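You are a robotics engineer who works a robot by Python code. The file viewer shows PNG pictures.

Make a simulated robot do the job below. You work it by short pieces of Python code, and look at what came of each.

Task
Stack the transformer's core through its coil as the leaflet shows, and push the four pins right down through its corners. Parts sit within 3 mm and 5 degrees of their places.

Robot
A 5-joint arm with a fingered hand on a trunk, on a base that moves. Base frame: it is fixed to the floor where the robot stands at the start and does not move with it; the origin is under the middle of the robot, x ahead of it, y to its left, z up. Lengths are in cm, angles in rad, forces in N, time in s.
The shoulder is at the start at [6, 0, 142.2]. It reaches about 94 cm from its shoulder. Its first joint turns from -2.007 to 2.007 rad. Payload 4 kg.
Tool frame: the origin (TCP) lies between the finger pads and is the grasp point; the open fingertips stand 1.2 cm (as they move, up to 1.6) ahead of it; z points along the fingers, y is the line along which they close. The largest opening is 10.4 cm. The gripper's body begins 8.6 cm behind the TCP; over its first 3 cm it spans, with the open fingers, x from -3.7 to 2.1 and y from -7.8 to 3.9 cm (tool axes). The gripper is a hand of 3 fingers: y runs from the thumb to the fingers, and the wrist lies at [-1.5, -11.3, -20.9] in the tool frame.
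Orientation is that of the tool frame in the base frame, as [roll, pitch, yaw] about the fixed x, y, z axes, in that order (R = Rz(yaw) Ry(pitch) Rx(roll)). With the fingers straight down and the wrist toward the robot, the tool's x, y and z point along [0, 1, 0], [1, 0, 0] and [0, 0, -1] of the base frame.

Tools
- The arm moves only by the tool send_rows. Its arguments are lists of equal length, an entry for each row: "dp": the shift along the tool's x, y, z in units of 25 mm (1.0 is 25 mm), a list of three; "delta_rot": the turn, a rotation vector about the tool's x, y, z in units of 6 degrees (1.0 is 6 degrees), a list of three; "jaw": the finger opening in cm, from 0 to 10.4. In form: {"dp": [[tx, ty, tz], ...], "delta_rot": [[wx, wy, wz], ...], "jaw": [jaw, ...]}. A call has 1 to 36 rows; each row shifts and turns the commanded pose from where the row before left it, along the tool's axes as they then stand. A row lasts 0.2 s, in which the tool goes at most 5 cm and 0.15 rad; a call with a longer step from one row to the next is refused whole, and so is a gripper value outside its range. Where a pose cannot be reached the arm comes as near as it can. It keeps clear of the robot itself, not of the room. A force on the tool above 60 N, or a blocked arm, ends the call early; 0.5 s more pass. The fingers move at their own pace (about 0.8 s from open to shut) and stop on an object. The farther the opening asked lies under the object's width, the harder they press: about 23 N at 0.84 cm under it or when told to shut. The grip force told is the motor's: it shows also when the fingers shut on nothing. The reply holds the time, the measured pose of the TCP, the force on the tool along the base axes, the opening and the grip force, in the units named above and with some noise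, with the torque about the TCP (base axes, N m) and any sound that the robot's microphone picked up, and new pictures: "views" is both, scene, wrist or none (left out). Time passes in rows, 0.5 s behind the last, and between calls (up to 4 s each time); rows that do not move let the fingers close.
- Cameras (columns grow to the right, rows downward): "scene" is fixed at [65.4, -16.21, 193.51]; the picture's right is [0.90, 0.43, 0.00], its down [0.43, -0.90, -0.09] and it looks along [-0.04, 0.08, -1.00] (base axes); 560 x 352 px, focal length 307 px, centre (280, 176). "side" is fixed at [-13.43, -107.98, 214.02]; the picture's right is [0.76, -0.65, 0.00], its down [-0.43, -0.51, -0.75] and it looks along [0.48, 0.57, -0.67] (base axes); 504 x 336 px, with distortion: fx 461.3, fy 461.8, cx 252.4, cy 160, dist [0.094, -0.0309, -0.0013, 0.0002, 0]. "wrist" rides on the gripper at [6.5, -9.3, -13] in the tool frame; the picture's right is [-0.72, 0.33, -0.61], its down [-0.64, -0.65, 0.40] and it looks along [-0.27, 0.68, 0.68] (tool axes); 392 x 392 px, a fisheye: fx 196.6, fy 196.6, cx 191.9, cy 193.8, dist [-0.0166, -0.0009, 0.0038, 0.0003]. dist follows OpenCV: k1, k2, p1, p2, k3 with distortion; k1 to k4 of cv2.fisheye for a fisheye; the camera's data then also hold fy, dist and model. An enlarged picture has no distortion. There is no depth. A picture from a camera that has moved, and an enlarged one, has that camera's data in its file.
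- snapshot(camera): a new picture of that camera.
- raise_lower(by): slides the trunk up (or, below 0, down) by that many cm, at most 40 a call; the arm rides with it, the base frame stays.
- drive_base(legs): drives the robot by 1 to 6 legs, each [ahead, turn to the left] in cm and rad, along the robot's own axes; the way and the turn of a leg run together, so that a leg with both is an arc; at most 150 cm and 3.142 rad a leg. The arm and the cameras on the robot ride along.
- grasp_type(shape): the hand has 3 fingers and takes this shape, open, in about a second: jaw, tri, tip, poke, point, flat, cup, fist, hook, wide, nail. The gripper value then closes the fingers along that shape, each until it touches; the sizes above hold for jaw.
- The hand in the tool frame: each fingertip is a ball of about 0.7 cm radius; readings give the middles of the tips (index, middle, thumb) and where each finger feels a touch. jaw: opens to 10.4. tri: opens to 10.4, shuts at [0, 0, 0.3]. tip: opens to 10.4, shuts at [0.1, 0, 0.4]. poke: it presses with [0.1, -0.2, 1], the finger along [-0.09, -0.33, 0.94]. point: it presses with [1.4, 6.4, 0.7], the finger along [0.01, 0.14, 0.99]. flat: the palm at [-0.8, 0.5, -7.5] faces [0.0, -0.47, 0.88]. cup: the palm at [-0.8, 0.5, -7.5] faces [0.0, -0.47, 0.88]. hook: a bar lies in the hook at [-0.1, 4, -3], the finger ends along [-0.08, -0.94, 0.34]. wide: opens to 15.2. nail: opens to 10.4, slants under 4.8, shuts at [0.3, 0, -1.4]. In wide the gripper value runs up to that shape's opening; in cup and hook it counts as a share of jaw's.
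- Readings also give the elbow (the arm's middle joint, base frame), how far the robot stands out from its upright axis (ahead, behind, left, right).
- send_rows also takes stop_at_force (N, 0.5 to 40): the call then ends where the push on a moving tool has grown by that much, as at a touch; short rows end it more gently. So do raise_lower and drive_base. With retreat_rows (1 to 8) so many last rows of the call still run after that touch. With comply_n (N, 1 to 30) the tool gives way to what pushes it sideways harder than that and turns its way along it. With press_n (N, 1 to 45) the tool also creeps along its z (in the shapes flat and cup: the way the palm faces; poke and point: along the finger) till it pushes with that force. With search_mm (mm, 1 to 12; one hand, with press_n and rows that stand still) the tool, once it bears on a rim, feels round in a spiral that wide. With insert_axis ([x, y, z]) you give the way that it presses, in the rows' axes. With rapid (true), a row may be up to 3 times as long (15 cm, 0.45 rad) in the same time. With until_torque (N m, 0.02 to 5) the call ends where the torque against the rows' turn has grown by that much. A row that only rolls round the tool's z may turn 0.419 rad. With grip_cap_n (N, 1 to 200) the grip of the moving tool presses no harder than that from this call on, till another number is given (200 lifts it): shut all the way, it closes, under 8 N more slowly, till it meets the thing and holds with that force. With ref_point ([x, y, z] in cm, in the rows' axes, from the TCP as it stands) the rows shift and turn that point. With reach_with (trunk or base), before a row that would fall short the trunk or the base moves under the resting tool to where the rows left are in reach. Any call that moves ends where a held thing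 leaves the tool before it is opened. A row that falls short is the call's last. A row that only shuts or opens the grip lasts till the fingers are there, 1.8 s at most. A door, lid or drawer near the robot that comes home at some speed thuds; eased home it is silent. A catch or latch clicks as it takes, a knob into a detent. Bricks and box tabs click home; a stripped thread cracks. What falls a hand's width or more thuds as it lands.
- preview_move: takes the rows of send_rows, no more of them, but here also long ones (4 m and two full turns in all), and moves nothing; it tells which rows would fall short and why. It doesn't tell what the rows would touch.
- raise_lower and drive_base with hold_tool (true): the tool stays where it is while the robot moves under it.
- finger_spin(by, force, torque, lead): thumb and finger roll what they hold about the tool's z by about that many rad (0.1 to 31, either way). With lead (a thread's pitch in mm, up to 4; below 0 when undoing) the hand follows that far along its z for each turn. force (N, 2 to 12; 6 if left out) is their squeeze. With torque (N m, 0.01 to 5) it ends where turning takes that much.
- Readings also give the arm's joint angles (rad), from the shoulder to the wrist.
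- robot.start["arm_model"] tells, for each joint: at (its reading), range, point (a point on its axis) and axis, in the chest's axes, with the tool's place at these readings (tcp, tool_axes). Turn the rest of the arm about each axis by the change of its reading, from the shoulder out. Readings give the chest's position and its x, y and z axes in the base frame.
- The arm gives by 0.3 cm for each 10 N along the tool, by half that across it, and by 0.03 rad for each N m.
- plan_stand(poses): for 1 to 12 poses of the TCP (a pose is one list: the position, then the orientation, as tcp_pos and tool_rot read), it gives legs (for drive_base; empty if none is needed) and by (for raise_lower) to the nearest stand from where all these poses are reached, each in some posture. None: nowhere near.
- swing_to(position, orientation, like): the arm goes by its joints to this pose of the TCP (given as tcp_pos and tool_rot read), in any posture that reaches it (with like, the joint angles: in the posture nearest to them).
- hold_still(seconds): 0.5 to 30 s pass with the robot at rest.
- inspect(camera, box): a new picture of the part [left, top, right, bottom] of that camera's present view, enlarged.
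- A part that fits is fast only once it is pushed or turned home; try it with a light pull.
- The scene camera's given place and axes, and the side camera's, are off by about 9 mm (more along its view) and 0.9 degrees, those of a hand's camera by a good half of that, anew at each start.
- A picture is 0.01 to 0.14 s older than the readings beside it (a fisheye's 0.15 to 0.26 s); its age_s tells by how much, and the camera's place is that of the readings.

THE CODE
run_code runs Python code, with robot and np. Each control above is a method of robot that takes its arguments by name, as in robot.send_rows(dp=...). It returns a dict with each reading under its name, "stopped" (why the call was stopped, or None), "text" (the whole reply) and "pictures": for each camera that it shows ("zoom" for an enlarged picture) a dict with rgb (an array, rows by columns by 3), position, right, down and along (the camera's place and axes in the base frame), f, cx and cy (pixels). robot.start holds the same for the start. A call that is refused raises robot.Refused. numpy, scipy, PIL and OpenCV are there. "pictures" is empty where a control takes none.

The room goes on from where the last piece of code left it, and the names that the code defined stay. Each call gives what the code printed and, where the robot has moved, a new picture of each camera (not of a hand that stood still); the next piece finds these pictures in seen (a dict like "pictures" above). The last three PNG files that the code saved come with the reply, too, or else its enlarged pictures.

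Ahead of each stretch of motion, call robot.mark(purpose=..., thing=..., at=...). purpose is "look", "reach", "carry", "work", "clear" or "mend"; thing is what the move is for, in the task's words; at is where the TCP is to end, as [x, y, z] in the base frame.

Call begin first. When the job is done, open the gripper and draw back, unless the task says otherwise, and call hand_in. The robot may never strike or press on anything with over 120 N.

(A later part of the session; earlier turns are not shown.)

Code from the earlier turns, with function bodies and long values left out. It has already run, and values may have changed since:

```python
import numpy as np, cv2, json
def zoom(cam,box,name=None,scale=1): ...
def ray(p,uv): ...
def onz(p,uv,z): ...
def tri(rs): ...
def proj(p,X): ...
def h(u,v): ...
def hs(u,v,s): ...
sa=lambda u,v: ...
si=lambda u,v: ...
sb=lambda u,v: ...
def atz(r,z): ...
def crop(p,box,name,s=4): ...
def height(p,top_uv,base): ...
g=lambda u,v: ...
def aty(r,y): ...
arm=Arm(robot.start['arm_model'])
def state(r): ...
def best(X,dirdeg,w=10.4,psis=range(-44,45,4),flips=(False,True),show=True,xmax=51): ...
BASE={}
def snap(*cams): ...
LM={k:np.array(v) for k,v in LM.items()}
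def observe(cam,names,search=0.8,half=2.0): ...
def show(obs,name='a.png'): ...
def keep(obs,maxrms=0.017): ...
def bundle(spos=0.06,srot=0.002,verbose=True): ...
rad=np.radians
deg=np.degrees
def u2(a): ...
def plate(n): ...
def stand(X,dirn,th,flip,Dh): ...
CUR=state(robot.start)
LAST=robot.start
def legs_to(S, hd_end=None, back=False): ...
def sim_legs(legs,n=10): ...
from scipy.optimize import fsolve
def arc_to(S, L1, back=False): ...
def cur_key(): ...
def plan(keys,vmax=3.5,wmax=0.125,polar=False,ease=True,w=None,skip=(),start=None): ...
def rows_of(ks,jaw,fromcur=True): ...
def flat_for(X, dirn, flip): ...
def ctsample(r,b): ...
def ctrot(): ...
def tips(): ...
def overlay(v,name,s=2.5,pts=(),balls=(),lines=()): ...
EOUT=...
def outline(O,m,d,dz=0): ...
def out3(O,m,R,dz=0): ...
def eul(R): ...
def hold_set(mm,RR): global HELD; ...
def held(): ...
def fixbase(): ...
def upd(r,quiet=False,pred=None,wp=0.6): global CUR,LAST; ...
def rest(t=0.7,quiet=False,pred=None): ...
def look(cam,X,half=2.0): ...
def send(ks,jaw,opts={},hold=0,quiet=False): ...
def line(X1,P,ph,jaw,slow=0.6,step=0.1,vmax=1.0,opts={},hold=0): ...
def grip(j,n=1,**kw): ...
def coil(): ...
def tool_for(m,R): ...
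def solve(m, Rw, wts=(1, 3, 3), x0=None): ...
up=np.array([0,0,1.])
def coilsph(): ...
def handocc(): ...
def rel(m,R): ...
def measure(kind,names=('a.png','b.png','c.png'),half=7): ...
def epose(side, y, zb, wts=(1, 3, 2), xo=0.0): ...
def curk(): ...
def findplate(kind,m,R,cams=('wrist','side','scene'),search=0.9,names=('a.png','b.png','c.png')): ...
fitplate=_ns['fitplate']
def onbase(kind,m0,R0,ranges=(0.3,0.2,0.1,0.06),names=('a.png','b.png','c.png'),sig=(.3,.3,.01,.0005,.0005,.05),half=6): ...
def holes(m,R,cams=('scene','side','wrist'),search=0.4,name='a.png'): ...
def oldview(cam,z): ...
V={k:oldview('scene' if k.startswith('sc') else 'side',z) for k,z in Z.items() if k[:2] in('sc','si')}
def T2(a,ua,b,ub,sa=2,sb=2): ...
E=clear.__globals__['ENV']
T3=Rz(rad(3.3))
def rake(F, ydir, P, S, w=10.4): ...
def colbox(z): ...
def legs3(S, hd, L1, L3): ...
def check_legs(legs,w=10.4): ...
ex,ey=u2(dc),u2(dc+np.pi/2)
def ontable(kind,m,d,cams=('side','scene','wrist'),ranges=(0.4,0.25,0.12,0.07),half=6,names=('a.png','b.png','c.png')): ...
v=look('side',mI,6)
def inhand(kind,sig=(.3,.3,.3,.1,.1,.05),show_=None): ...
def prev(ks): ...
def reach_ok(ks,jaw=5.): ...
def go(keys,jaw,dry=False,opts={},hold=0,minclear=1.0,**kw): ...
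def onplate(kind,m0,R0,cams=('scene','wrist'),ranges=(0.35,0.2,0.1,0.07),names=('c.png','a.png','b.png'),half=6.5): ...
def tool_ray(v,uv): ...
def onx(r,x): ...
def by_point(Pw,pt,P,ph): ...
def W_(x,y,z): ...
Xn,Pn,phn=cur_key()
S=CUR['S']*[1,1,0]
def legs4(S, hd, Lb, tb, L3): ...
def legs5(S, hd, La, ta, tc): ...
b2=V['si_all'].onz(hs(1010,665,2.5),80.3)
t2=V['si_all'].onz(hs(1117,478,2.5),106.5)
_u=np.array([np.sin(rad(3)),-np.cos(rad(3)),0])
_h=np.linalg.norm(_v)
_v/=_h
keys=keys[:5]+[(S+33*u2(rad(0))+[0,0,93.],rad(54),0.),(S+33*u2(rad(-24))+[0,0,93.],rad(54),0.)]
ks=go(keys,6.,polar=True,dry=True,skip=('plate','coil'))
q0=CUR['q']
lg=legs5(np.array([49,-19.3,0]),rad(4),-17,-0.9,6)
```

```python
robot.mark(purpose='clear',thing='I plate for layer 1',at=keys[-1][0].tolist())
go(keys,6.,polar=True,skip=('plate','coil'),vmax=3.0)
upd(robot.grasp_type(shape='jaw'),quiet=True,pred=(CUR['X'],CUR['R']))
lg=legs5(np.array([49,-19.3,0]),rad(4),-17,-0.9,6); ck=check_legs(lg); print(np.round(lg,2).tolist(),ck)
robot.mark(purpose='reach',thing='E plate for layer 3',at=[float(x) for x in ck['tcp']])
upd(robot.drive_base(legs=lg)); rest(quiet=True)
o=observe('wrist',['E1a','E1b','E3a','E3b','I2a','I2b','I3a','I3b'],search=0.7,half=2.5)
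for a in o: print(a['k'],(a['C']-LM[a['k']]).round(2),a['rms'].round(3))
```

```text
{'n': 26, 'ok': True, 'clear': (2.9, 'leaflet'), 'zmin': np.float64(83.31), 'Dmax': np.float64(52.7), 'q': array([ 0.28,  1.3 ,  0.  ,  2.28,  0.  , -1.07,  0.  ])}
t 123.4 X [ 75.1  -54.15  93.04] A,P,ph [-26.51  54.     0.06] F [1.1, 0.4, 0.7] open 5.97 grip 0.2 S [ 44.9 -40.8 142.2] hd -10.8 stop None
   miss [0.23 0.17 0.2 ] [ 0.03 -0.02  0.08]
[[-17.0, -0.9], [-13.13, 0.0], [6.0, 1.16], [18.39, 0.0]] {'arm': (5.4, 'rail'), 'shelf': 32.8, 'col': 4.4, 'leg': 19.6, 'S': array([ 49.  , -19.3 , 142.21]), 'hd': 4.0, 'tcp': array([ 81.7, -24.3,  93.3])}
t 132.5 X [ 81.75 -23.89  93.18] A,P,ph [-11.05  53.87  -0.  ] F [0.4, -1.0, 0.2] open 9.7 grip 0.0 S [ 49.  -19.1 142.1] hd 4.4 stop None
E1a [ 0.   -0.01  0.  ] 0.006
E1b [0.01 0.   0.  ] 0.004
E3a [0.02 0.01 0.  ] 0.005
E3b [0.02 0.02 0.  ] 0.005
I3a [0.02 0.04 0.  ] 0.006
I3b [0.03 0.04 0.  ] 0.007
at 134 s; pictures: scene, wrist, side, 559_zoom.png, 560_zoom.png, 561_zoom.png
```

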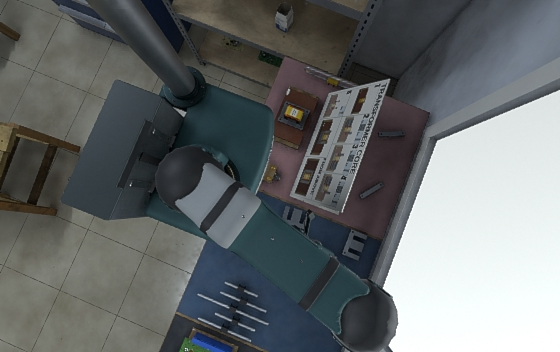

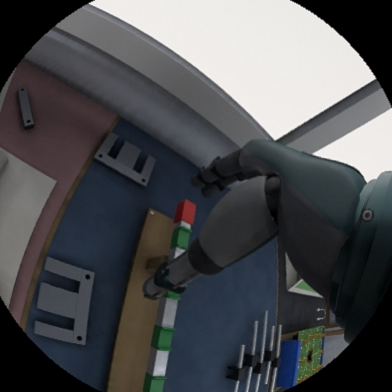

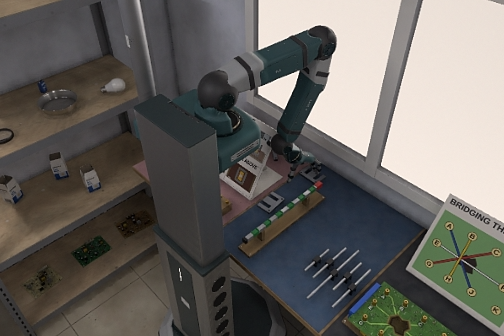

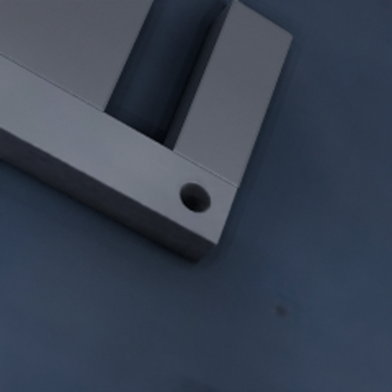

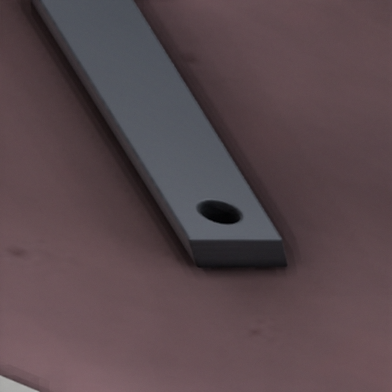

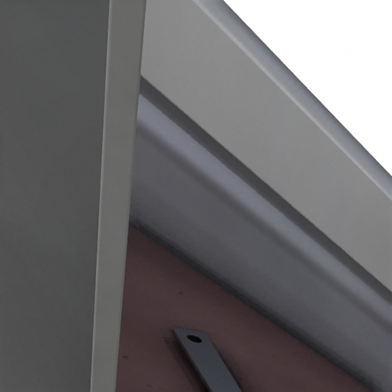

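```python
keep(o,0.009); bundle(spos=0.09,srot=0.0017,verbose=False); C,dc=coil(); ex,ey=u2(dc),u2(dc+np.pi/2); H4=np.array([LM[k] for k in ('Hnr','Hfr','Hnl','Hfl')]); print(C,deg(dc))
m3,d3=plate('E3'); legdir=d3+np.pi/2; G=m3+2.4*u2(legdir)+0.15*u2(legdir+np.pi/2); G[2]=81.2
P,ph,th=flat_for(G,legdir,False); print(G,deg([P,ph,th])); P-=rad(0.5)
robot.mark(purpose='reach',thing='E plate for layer 3',at=G.tolist())
go([(np.array([89,-20.5,89.5]),P,ph),(G+[-1,-0.2,4],P,ph),(G+[0,0,1.7],P,ph)],(9.7,7.6),vmax=2.2,w=8)
line(G,P,ph,7.6,slow=0.6,opts=dict(stop_at_force=3)); rest(0.5); print(LAST['fingertips'],tips())
snap('scene','side')
v=look('wrist',G,6.5); overlay(v,'a.png',balls=tips(),lines=[outline(EOUT,m3,d3)])
v=look('side',G,6); overlay(v,'b.png',2,balls=tips(),lines=[outline(EOUT,m3,d3)])
```

```text
[54.631 15.275 83.002] 3.2484544891747253
[ 94.889 -17.537  81.2  ] [52.94  -3.767 -2.266]
{'n': 10, 'ok': True, 'clear': (-1.4, 'leaflet'), 'zmin': np.float64(82.9), 'Dmax': np.float64(51.5), 'q': array([ 0.07,  1.54,  0.  ,  1.7 ,  0.  , -0.75, -0.07])}
Traceback (most recent call last):
  File "code75", line 6, in <module>
    go([(np.array([89,-20.5,89.5]),P,ph),(G+[-1,-0.2,4],P,ph),(G+[0,0,1.7],P,ph)],(9.7,7.6),vmax=2.2,w=8)
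    ~~^^^^^^^^^^^^^^^^^^^^^^^^^^^^^^^^^^^^^^^^^^^^^^^^^^^^^^^^^^^^^^^^^^^^^^^^^^^^^^^^^^^^^^^^^^^^^^^^^^^
  File "code64", line 14, in go
    assert ok and info['ok'] and info['clear'][0]>=minclear
           ^^^^^^^^^^^^^^^^^^^^^^^^^^^^^^^^^^^^^^^^^^^^^^^^
AssertionError
at 134 s; pictures: scene, wrist, side
```

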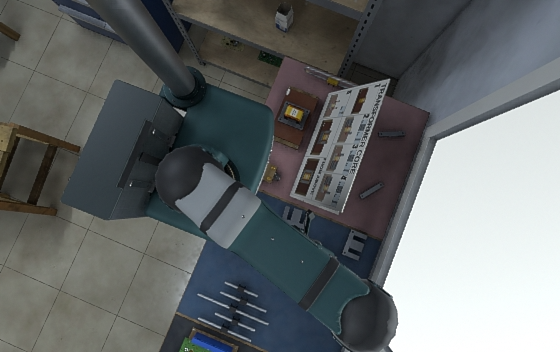

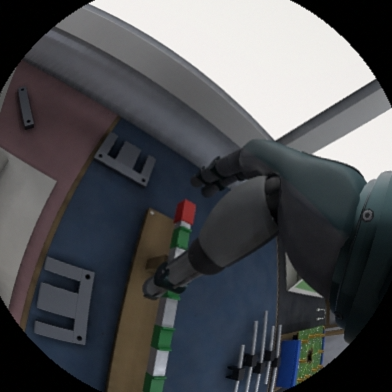

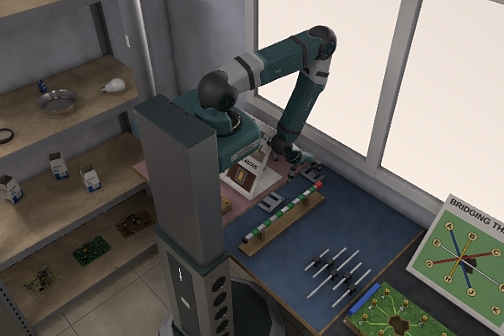

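```python
keys=[(np.array([89.5,-24.2,92.]),P,ph),(np.array([93.6,-22.5,87.]),P,ph),(G+[-0.1,-1.3,2.8],P,ph),(G+[0,0,1.5],P,ph)]
ks,info=plan(keys,vmax=2.2,w=8); print(info,[clear(k,8) for k in ks])
```

```text
{'n': 11, 'ok': True, 'clear': (0.9, 'frame'), 'zmin': np.float64(82.7), 'Dmax': np.float64(51.7), 'q': array([ 0.07,  1.55,  0.  ,  1.69,  0.  , -0.75, -0.07])} [(5.4, 'leaflet'), (4.8, 'leaflet'), (3.9, 'leaflet'), (3.3, 'leaflet'), (2.4, 'leaflet'), (2.0, 'leaflet'), (2.0, 'leaflet'), (1.2, 'frame'), (0.9, 'frame'), (0.9, 'frame'), (1.3, 'frame'), (1.6, 'frame')]
at 134 s; pictures: none, as the robot has not moved
```

```python
import inspect as _i
print(CUR['X'],CUR['S'],np.degrees(CUR['hd']))
print(G,np.degrees(P),np.degrees(ph),m3,d3,legdir)
vs=snap('scene','side','wrist')
```

```text
[ 81.762 -23.896  93.177] [ 49.042 -19.106 142.12 ] 4.439133711545329
[ 94.889 -17.537  81.2  ] 52.439746296142026 -3.7673760157065814 [ 92.502 -17.827  81.013] -1.5120542125388148 0.05874211425608178
at 136 s; pictures: none, as the robot has not moved
```

```python
from PIL import Image
print(type(vs), vs.keys() if hasattr(vs,'keys') else None)
for c in ('scene','side','wrist'):
    Image.fromarray(BASE[c]['rgb']).resize((BASE[c]['rgb'].shape[1]*2,BASE[c]['rgb'].shape[0]*2),Image.LANCZOS).save(f'v_{c}.png')
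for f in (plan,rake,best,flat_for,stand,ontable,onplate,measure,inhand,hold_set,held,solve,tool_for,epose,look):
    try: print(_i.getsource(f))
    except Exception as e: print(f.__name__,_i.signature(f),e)
```

```text
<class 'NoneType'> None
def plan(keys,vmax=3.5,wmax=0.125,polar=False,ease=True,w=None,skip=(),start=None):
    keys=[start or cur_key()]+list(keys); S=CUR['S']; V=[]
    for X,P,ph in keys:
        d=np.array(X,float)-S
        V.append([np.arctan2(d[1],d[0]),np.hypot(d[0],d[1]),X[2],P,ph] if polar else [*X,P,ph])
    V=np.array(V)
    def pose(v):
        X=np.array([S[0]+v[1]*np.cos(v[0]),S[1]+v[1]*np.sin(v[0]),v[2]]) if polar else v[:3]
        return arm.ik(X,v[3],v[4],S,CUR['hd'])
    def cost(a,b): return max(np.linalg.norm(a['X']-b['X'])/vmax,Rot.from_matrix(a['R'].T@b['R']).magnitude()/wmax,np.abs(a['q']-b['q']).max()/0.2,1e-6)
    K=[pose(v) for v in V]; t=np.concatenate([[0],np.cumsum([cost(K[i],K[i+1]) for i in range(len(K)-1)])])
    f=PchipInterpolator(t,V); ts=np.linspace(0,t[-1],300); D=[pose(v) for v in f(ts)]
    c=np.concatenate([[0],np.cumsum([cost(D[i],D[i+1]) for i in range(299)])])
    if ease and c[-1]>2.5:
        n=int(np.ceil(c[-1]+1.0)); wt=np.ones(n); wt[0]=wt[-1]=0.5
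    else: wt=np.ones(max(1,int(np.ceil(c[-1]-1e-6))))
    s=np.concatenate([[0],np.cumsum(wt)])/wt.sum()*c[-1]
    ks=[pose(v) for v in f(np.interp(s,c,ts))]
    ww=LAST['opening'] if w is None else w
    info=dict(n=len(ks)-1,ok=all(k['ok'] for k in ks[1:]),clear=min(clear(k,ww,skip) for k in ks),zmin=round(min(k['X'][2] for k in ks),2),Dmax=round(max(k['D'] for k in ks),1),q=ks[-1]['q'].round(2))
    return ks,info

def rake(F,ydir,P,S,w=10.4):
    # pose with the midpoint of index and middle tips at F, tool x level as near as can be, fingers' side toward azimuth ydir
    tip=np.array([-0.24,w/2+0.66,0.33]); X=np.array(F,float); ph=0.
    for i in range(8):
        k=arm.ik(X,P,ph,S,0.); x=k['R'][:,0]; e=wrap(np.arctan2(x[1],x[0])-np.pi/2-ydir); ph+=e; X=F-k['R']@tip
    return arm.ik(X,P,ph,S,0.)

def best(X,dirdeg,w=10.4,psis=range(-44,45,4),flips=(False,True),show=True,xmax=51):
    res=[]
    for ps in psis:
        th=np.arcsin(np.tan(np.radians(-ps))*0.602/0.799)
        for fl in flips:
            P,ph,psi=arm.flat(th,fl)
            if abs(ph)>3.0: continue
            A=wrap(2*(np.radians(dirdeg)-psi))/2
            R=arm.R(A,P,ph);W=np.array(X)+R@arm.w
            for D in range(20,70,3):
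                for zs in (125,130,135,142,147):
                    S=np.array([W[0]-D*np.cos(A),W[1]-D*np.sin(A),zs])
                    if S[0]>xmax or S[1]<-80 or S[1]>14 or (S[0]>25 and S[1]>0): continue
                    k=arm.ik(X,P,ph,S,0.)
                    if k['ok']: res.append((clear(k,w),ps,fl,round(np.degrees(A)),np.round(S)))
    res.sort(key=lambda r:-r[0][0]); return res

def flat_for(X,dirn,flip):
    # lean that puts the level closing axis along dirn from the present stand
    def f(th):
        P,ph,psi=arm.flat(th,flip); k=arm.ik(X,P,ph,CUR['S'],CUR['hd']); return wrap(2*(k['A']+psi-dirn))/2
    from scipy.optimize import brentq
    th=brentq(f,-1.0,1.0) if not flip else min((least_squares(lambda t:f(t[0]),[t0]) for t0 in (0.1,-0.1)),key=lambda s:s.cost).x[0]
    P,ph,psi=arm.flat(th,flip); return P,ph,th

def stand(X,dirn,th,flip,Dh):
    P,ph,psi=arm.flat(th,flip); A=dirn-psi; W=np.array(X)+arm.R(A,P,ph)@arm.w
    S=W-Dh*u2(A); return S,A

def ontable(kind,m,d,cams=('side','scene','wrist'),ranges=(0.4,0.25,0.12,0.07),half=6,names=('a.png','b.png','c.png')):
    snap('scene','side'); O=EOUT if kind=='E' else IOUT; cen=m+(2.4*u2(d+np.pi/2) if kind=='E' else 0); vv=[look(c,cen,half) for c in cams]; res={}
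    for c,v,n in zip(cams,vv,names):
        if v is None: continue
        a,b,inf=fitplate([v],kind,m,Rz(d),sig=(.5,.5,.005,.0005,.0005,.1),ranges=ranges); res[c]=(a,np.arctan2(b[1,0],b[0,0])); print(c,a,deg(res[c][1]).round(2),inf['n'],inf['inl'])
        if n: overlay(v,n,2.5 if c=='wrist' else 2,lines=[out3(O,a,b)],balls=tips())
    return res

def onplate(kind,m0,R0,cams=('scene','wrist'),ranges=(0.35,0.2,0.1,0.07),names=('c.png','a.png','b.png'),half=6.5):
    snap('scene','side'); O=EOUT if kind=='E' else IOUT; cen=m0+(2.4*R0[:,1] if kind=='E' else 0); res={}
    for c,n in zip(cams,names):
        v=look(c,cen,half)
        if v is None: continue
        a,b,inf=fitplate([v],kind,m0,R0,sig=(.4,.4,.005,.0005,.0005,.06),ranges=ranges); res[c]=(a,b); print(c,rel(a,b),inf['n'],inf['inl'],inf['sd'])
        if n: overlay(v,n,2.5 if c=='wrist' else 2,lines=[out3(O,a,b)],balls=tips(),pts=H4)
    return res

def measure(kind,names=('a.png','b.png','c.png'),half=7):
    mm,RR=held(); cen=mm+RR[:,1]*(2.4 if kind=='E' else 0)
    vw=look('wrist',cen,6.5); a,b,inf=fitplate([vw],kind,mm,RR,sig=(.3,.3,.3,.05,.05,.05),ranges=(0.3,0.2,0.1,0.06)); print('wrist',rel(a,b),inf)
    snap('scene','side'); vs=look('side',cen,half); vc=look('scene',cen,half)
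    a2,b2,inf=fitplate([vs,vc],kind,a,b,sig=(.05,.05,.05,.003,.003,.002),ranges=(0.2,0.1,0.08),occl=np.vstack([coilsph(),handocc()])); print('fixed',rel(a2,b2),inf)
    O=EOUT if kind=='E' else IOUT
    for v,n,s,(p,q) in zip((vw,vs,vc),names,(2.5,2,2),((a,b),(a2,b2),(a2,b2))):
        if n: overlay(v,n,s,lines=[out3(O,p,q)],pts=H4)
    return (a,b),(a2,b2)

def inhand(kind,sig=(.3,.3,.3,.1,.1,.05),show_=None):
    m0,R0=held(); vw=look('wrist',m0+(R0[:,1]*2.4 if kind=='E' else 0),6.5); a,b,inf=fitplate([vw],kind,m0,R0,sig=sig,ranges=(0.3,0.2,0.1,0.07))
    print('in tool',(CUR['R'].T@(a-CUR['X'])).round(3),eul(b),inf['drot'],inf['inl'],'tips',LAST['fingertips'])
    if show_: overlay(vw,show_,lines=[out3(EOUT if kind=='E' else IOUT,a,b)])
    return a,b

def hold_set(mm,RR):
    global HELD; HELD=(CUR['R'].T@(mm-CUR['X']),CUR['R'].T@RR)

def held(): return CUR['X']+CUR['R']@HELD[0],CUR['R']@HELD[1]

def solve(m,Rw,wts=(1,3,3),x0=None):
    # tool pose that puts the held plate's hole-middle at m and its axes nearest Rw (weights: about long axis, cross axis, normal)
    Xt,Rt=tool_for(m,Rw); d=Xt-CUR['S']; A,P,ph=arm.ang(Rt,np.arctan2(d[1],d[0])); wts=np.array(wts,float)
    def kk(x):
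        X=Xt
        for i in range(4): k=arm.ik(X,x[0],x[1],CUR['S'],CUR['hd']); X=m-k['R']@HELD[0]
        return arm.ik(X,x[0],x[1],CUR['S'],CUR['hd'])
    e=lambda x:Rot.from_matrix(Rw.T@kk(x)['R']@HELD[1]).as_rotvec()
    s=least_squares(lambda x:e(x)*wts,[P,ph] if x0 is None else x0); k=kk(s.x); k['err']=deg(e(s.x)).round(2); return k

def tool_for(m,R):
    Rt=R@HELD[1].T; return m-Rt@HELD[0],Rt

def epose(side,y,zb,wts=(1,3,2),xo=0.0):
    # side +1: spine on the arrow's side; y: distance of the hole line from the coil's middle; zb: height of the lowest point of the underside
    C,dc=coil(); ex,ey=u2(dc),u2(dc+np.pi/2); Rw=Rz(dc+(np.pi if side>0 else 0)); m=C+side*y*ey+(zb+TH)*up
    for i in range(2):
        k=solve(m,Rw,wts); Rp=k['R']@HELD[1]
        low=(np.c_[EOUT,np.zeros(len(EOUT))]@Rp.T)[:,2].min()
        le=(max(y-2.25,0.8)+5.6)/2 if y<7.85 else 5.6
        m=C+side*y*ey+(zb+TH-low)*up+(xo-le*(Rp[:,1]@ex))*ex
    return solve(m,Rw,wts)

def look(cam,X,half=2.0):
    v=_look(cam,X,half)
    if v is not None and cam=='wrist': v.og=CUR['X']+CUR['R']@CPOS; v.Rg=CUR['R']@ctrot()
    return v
at 136 s; pictures: v_scene.png, v_side.png, v_wrist.png
```

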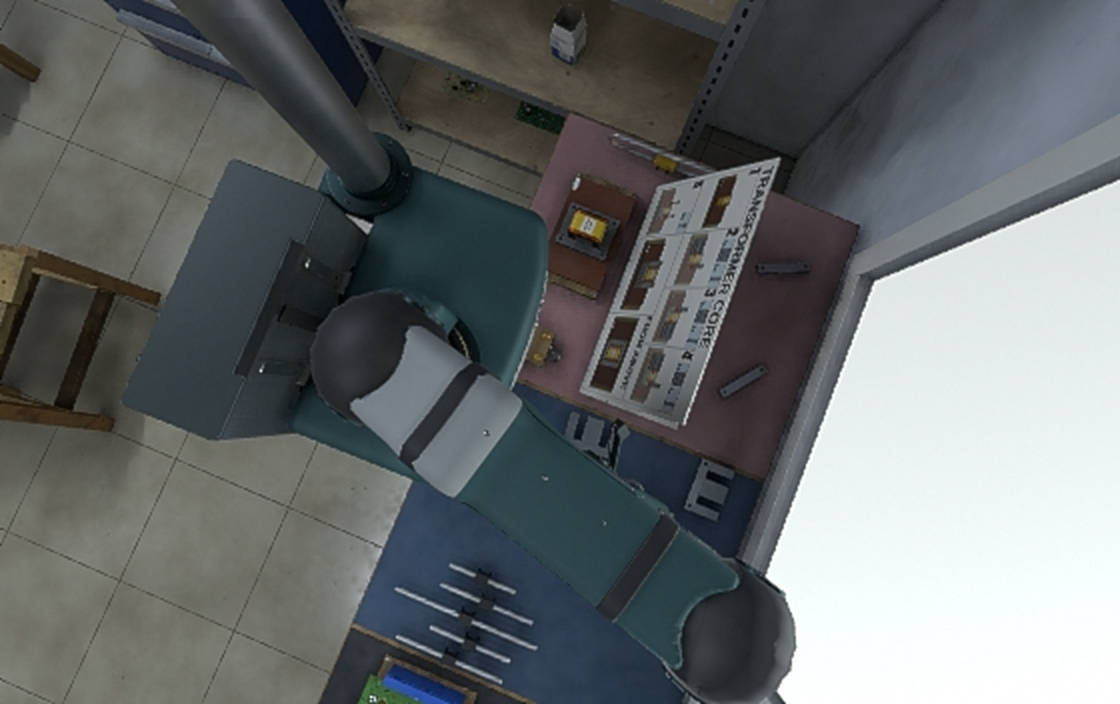

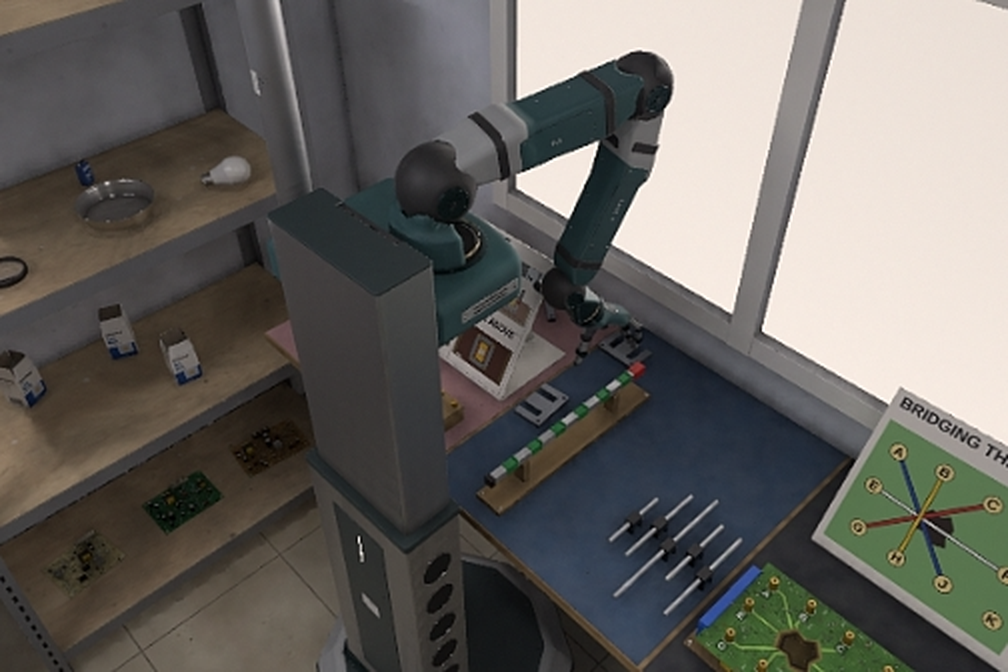

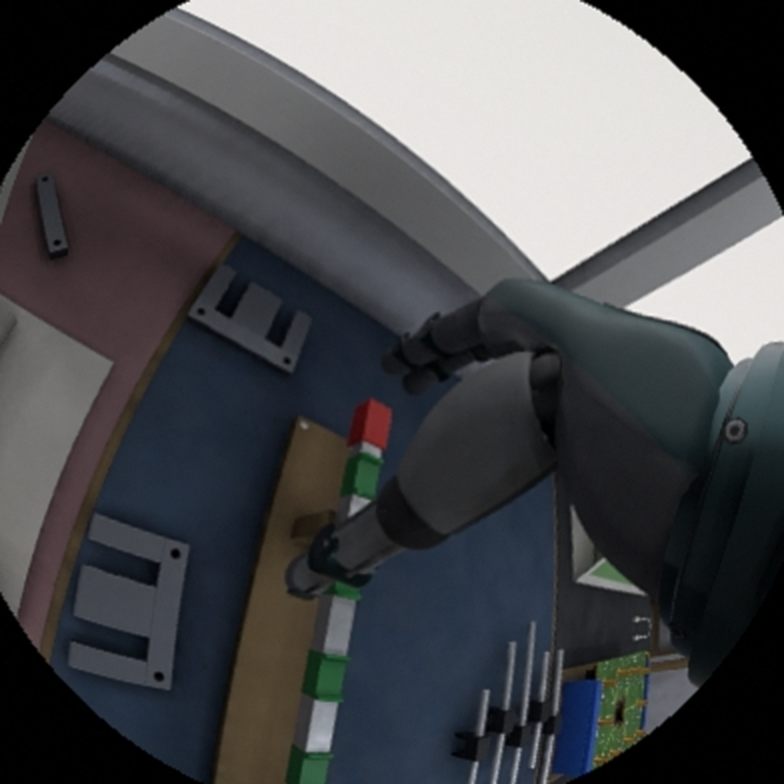

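```python
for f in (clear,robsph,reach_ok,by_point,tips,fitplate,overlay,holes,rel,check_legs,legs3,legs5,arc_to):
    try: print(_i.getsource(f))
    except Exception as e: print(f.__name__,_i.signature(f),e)
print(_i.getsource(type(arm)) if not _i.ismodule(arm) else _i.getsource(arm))
```

```text
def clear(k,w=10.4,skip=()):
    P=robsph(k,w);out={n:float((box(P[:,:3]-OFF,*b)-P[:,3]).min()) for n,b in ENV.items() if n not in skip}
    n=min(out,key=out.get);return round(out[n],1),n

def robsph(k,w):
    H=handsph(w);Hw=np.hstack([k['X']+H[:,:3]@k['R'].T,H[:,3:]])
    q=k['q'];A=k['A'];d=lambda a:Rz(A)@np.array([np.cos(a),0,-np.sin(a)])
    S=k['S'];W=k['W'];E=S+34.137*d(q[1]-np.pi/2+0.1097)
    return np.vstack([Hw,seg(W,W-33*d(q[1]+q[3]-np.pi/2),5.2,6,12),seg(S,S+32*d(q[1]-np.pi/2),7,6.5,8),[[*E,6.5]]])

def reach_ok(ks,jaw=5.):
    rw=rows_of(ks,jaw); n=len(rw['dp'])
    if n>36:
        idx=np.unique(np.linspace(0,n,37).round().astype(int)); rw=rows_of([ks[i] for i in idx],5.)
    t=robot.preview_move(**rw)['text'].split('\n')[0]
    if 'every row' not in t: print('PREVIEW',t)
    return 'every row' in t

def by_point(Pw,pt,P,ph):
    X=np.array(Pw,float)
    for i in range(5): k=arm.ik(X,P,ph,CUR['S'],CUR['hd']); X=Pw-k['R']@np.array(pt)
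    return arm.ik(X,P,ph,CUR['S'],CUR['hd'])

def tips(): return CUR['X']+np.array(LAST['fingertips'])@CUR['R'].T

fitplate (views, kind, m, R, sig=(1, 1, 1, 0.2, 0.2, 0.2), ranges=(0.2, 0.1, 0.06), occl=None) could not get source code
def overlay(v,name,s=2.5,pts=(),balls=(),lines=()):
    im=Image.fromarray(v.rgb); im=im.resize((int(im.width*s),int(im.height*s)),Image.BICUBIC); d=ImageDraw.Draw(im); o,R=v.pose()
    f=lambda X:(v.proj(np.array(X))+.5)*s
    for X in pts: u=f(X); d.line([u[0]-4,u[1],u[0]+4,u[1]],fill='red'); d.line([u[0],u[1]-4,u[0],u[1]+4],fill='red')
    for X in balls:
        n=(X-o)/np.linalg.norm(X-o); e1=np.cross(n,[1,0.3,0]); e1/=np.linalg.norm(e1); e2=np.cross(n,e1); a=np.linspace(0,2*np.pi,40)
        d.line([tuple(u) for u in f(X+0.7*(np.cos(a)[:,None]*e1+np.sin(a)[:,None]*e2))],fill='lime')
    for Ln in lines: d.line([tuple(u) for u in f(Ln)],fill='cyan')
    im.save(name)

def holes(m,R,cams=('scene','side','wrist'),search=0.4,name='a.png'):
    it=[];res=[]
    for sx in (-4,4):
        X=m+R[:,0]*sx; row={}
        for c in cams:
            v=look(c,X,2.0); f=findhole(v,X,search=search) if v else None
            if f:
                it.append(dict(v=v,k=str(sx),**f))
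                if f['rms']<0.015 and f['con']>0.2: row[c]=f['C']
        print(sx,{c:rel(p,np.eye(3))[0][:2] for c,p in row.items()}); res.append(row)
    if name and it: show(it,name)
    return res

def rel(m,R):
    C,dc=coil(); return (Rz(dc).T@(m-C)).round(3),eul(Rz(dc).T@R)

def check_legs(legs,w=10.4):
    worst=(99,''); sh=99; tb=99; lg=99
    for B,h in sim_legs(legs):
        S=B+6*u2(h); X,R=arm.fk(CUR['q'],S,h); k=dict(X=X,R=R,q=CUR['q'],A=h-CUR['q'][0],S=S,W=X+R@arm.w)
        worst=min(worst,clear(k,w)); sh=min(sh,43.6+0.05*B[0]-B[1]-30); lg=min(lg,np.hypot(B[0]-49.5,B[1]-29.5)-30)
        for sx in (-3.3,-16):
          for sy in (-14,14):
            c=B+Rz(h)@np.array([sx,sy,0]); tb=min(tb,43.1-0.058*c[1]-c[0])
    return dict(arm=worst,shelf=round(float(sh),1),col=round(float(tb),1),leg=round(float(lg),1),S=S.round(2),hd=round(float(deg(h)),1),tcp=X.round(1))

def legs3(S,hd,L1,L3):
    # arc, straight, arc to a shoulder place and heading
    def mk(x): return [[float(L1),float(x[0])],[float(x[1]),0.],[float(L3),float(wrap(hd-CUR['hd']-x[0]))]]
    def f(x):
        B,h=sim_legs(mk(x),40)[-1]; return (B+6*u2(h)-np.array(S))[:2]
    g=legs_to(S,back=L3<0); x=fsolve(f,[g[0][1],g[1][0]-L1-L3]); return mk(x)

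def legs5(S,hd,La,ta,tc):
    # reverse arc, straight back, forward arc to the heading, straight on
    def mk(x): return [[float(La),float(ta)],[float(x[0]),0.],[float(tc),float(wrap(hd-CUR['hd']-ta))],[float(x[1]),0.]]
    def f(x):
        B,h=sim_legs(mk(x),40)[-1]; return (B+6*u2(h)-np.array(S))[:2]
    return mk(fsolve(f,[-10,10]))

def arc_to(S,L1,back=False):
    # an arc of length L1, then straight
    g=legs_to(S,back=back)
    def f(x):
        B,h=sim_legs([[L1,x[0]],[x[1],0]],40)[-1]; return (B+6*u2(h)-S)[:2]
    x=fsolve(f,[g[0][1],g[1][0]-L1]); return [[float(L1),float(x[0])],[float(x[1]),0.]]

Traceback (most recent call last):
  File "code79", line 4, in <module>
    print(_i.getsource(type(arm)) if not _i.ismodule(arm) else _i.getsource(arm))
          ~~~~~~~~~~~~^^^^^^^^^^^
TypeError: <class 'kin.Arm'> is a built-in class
at 136 s; pictures: none, as the robot has not moved
```

```python
import kin
keys=[((89.0,-24.0,91.6),P,ph),((93.3,-22.3,86.8),P,ph),(G+[-0.1,-1.3,2.8],P,ph),(G+[0,0,1.5],P,ph)]
ks=go(keys,(9.7,7.6),vmax=2.2,w=8,dry=True)
for k in ks: print(k['X'].round(1),clear(k,8),clear(k,8,('frame',)),clear(k,8,('frame','leaflet')))
```

```text
{'n': 11, 'ok': True, 'clear': (1.0, 'frame'), 'zmin': np.float64(82.7), 'Dmax': np.float64(51.7), 'q': array([ 0.07,  1.55,  0.  ,  1.69,  0.  , -0.75, -0.07])}
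[ 81.8 -23.9  93.2] (5.4, 'leaflet') (5.4, 'leaflet') (5.4, 'rail')
[ 82.8 -23.9  93.1] (4.8, 'leaflet') (4.8, 'leaflet') (5.4, 'rail')
[ 84.9 -24.   92.9] (3.8, 'leaflet') (3.8, 'leaflet') (5.3, 'rail')
[ 86.9 -24.   92.4] (3.1, 'leaflet') (3.1, 'leaflet') (5.3, 'rail')
[ 88.8 -24.   91.7] (2.2, 'leaflet') (2.2, 'leaflet') (4.8, 'rail')
[ 90.5 -23.8  90.5] (1.8, 'leaflet') (1.8, 'leaflet') (3.9, 'rail')
[ 91.8 -23.3  89. ] (1.7, 'leaflet') (1.7, 'leaflet') (3.2, 'rail')
[ 93.  -22.6  87.3] (1.4, 'leaflet') (1.4, 'leaflet') (3.1, 'rail')
[ 93.9 -21.5  85.9] (1.1, 'frame') (1.2, 'leaflet') (3.1, 'wall')
[ 94.6 -19.8  84.8] (1.0, 'frame') (1.3, 'leaflet') (2.3, 'wall')
[ 94.9 -18.3  83.4] (1.3, 'frame') (1.9, 'leaflet') (2.0, 'wall')
[ 94.9 -17.5  82.7] (1.6, 'frame') (1.9, 'wall') (1.9, 'wall')
at 138 s; pictures: scene, wrist, side
```

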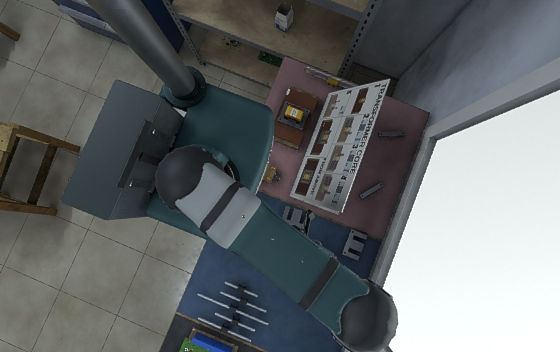

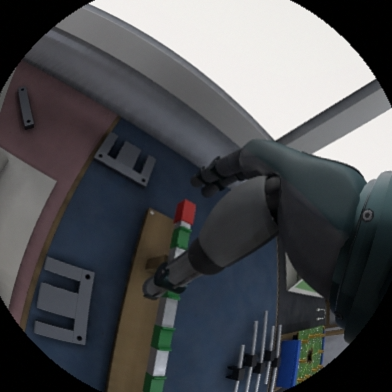

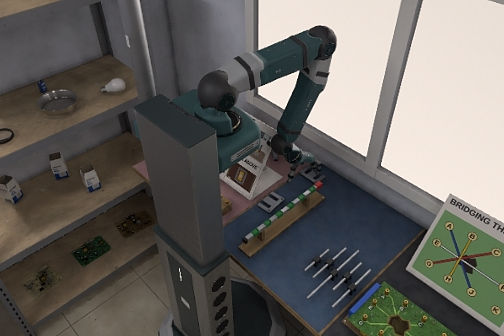

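```python
robot.mark(purpose='reach',thing='third E plate of the core',at=[float(x) for x in G])
n=len(ks)-1; jw=np.interp(np.arange(n),[0,4],[9.2,7.6])
r=send(ks,jw,opts=dict())
res=ontable('E',m3,d3,cams=('wrist','side'),names=('a.png','b.png'))
print(tips().round(2),LAST['fingertips'])
```

```text
t 140.9 X [ 94.88 -17.55  82.7 ] A,P,ph [ 0.33 52.5  -3.8 ] F [0.4, -0.8, -0.1] open 7.59 grip 0.0 S [ 49.1 -19.1 142.1] hd 4.4 stop None
   miss [-0.03 -0.06 -0.02] [-0.02  0.06 -0.01]
wrist [ 92.518 -17.611  81.01 ] -86.55 203 176
side [ 92.511 -17.814  81.012] -86.61 222 203
[[ 99.32 -16.71  82.31]
 [ 99.42 -18.35  82.39]
 [ 90.27 -17.84  82.44]] [[0.59, 4.48, 0.4], [-1.05, 4.48, 0.38], [-0.01, -4.62, 0.22]]
at 141 s; pictures: scene, wrist, side, a.png, b.png
```

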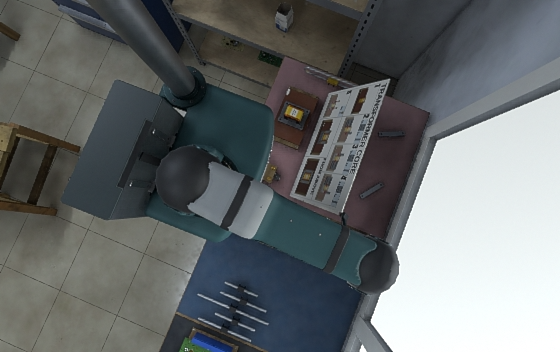

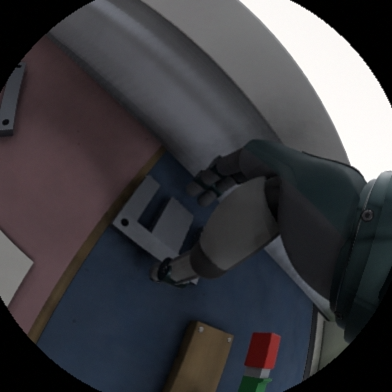

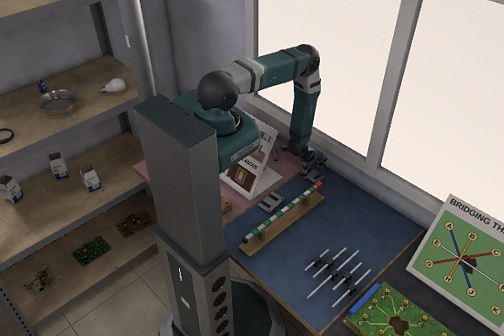

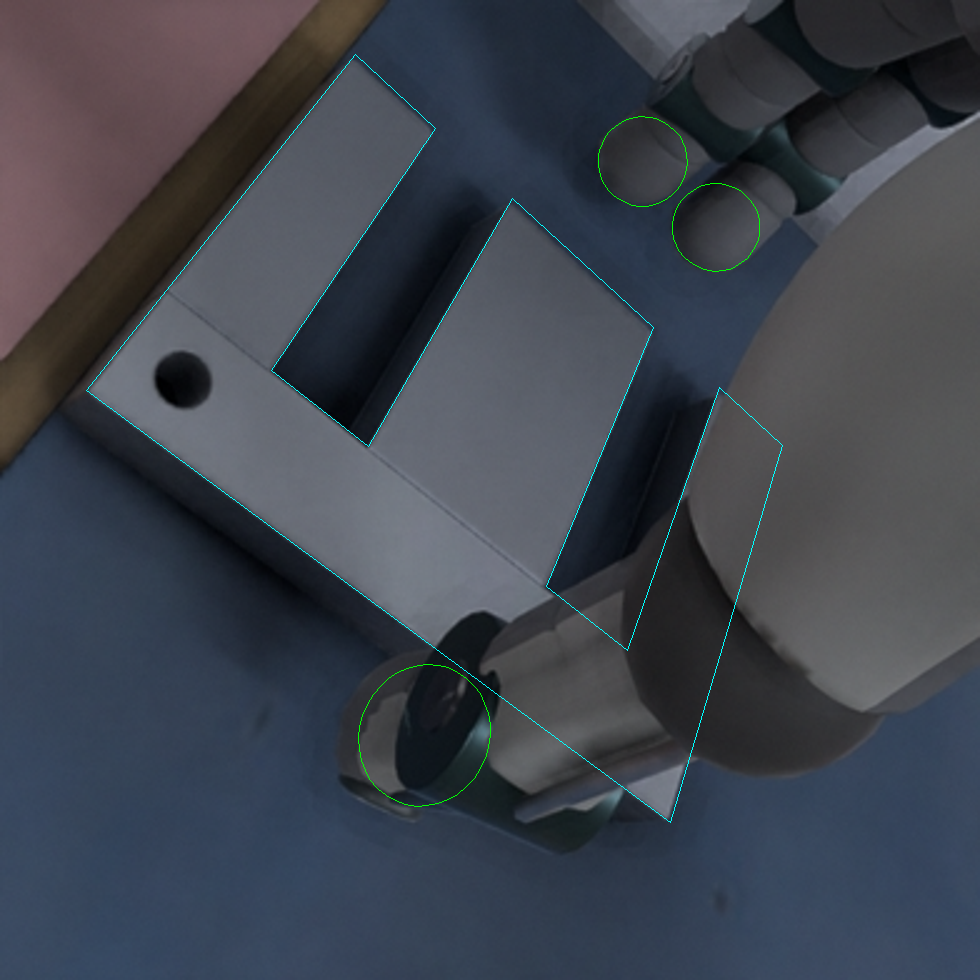

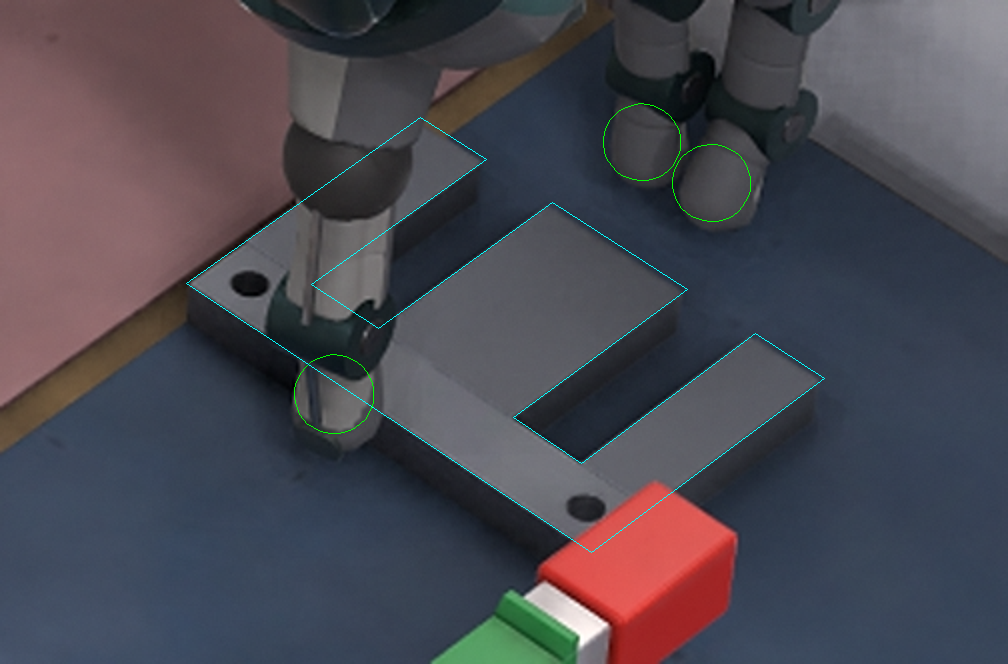

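```python
G2=np.array([94.97,-17.35,81.15])
r=line(G2,P,ph,7.6,opts=dict(stop_at_force=3))
print(tips().round(2))
```

```text
t 143.4 X [ 95.   -17.3   81.27] A,P,ph [ 0.49 52.57 -3.69] F [-0.2, 1.4, 0.7] open 7.63 grip 0.0 S [ 49.  -19.1 142.1] hd 4.4 stop stopped in row 9: the force on the tool changed by as much as was asked; the commanded pose now lies on the row's line, as far along as the tool got
    {'touch': [None, [-0.64, 4.56, 1.15], None]}
   miss [0.03 0.05 0.12] [ 0.05  0.13 -0.17]
[[ 99.44 -16.46  80.88]
 [ 99.54 -18.09  80.96]
 [ 90.39 -17.59  81.02]]
at 143 s; pictures: scene, wrist, side
```

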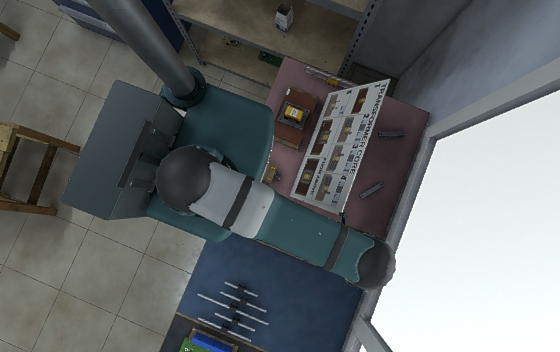

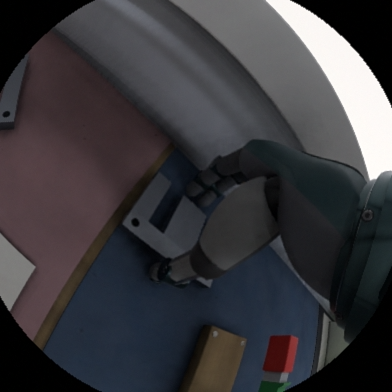

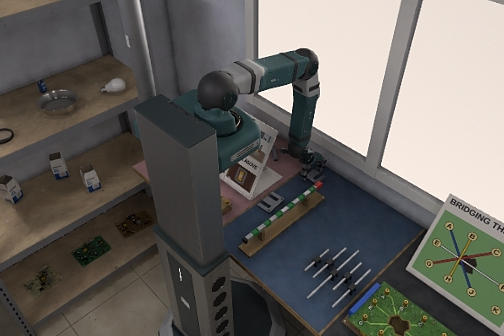

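```python
X0,P0,ph0=cur_key()
pt=np.array([-1.05,4.48,0.38]); Pw=CUR['X']+CUR['R']@pt
ks=[curk()]+[by_point(Pw+[0,0,0.01],pt,P0-rad(a),ph0) for a in (0.4,0.8,1.2)]
r=send(ks,7.6,opts=dict(stop_at_force=3))
print(tips().round(2))
```

```text
t 144.8 X [ 95.06 -17.32  81.32] A,P,ph [ 0.67 51.65 -3.78] F [0.3, -0.7, 0.4] open 7.63 grip 0.1 S [ 49.  -19.1 142.1] hd 4.4 stop stopped in row 3: the force on the tool changed by as much as was asked; the commanded pose now lies on the row's line, as far along as the tool got
    {'touch': [None, None, [0.41, -5.18, 1.11]]}
   miss [ 0.07 -0.01  0.14] [-0.06  0.29  0.11]
[[ 99.5  -16.46  81.  ]
 [ 99.61 -18.09  81.08]
 [ 90.46 -17.64  81.  ]]
at 145 s; pictures: scene, wrist, side
```

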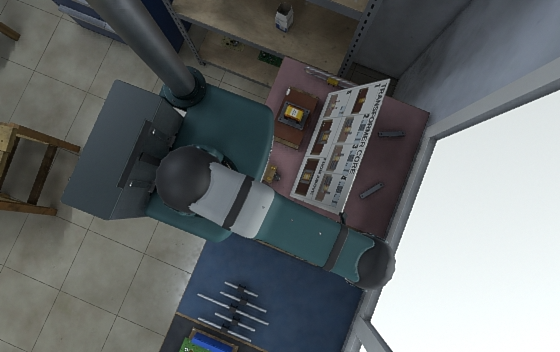

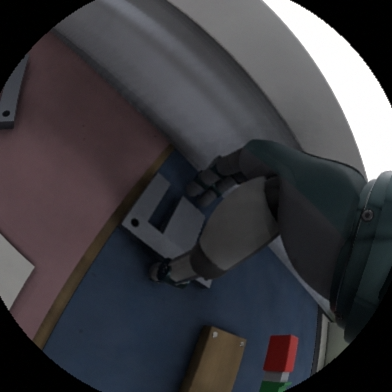

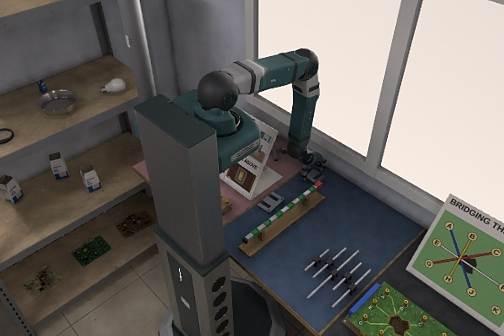

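```python
X0,P0,ph0=cur_key()
pt=np.array([-0.01,-4.62,0.22]); Pw=CUR['X']+CUR['R']@pt
k1=by_point(Pw,pt,P0+rad(0.65),ph0)
r=send([curk(),k1],7.6)
r=grip(5.0,2,grip_cap_n=10)
r=rest(0.5)
print(tips().round(2),LAST['fingertips'])
res=ontable('E',m3+[0,0.2,0],d3,cams=('wrist','side'),names=('a.png','b.png'))
```

```text
t 145.3 X [ 95.07 -17.32  81.28] A,P,ph [ 0.59 52.27 -3.83] F [0.5, -0.3, 1.3] open 7.63 grip 0.1 S [ 49.  -19.1 142.1] hd 4.4 stop None
    {'touch': [None, None, [0.4, -5.17, 1.09]]}
   miss [0.02 0.02 0.05] [-0.03 -0.04  0.02]
t 146.4 X [ 95.03 -17.33  81.3 ] A,P,ph [ 0.6  52.33 -3.84] F [-0.3, -0.2, 1.1] open 5.9 grip 10.5 S [ 49.  -19.1 142.1] hd 4.4 stop None
    {'mean force': [-0.92, 0.07, 2.04], 'touch': [[0.61, 3.02, 0.41], [-1.13, 2.96, 0.42], [0.14, -3.43, 0.6]]}
t 146.9 X [ 95.01 -17.33  81.32] A,P,ph [ 0.6  52.37 -3.87] F [-1.1, 0.1, 1.3] open 5.89 grip 10.4 S [ 49.  -19.1 142.1] hd 4.4 stop None
    {'mean force': [-0.92, 0.15, 1.62], 'touch': [[0.61, 2.96, 0.42], [-1.09, 2.93, 0.43], [0.09, -3.53, 0.5]]}
[[ 98.47 -16.47  80.96]
 [ 98.71 -18.25  80.97]
 [ 91.14 -17.54  80.94]] [[0.66, 3.5, 0.36], [-1.13, 3.63, 0.43], [0.06, -3.88, 0.34]]
wrist [ 92.525 -17.811  81.012] -86.7 184 170
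side [ 92.494 -17.812  81.012] -86.6 215 205
at 147 s; pictures: scene, wrist, side, a.png, b.png
```

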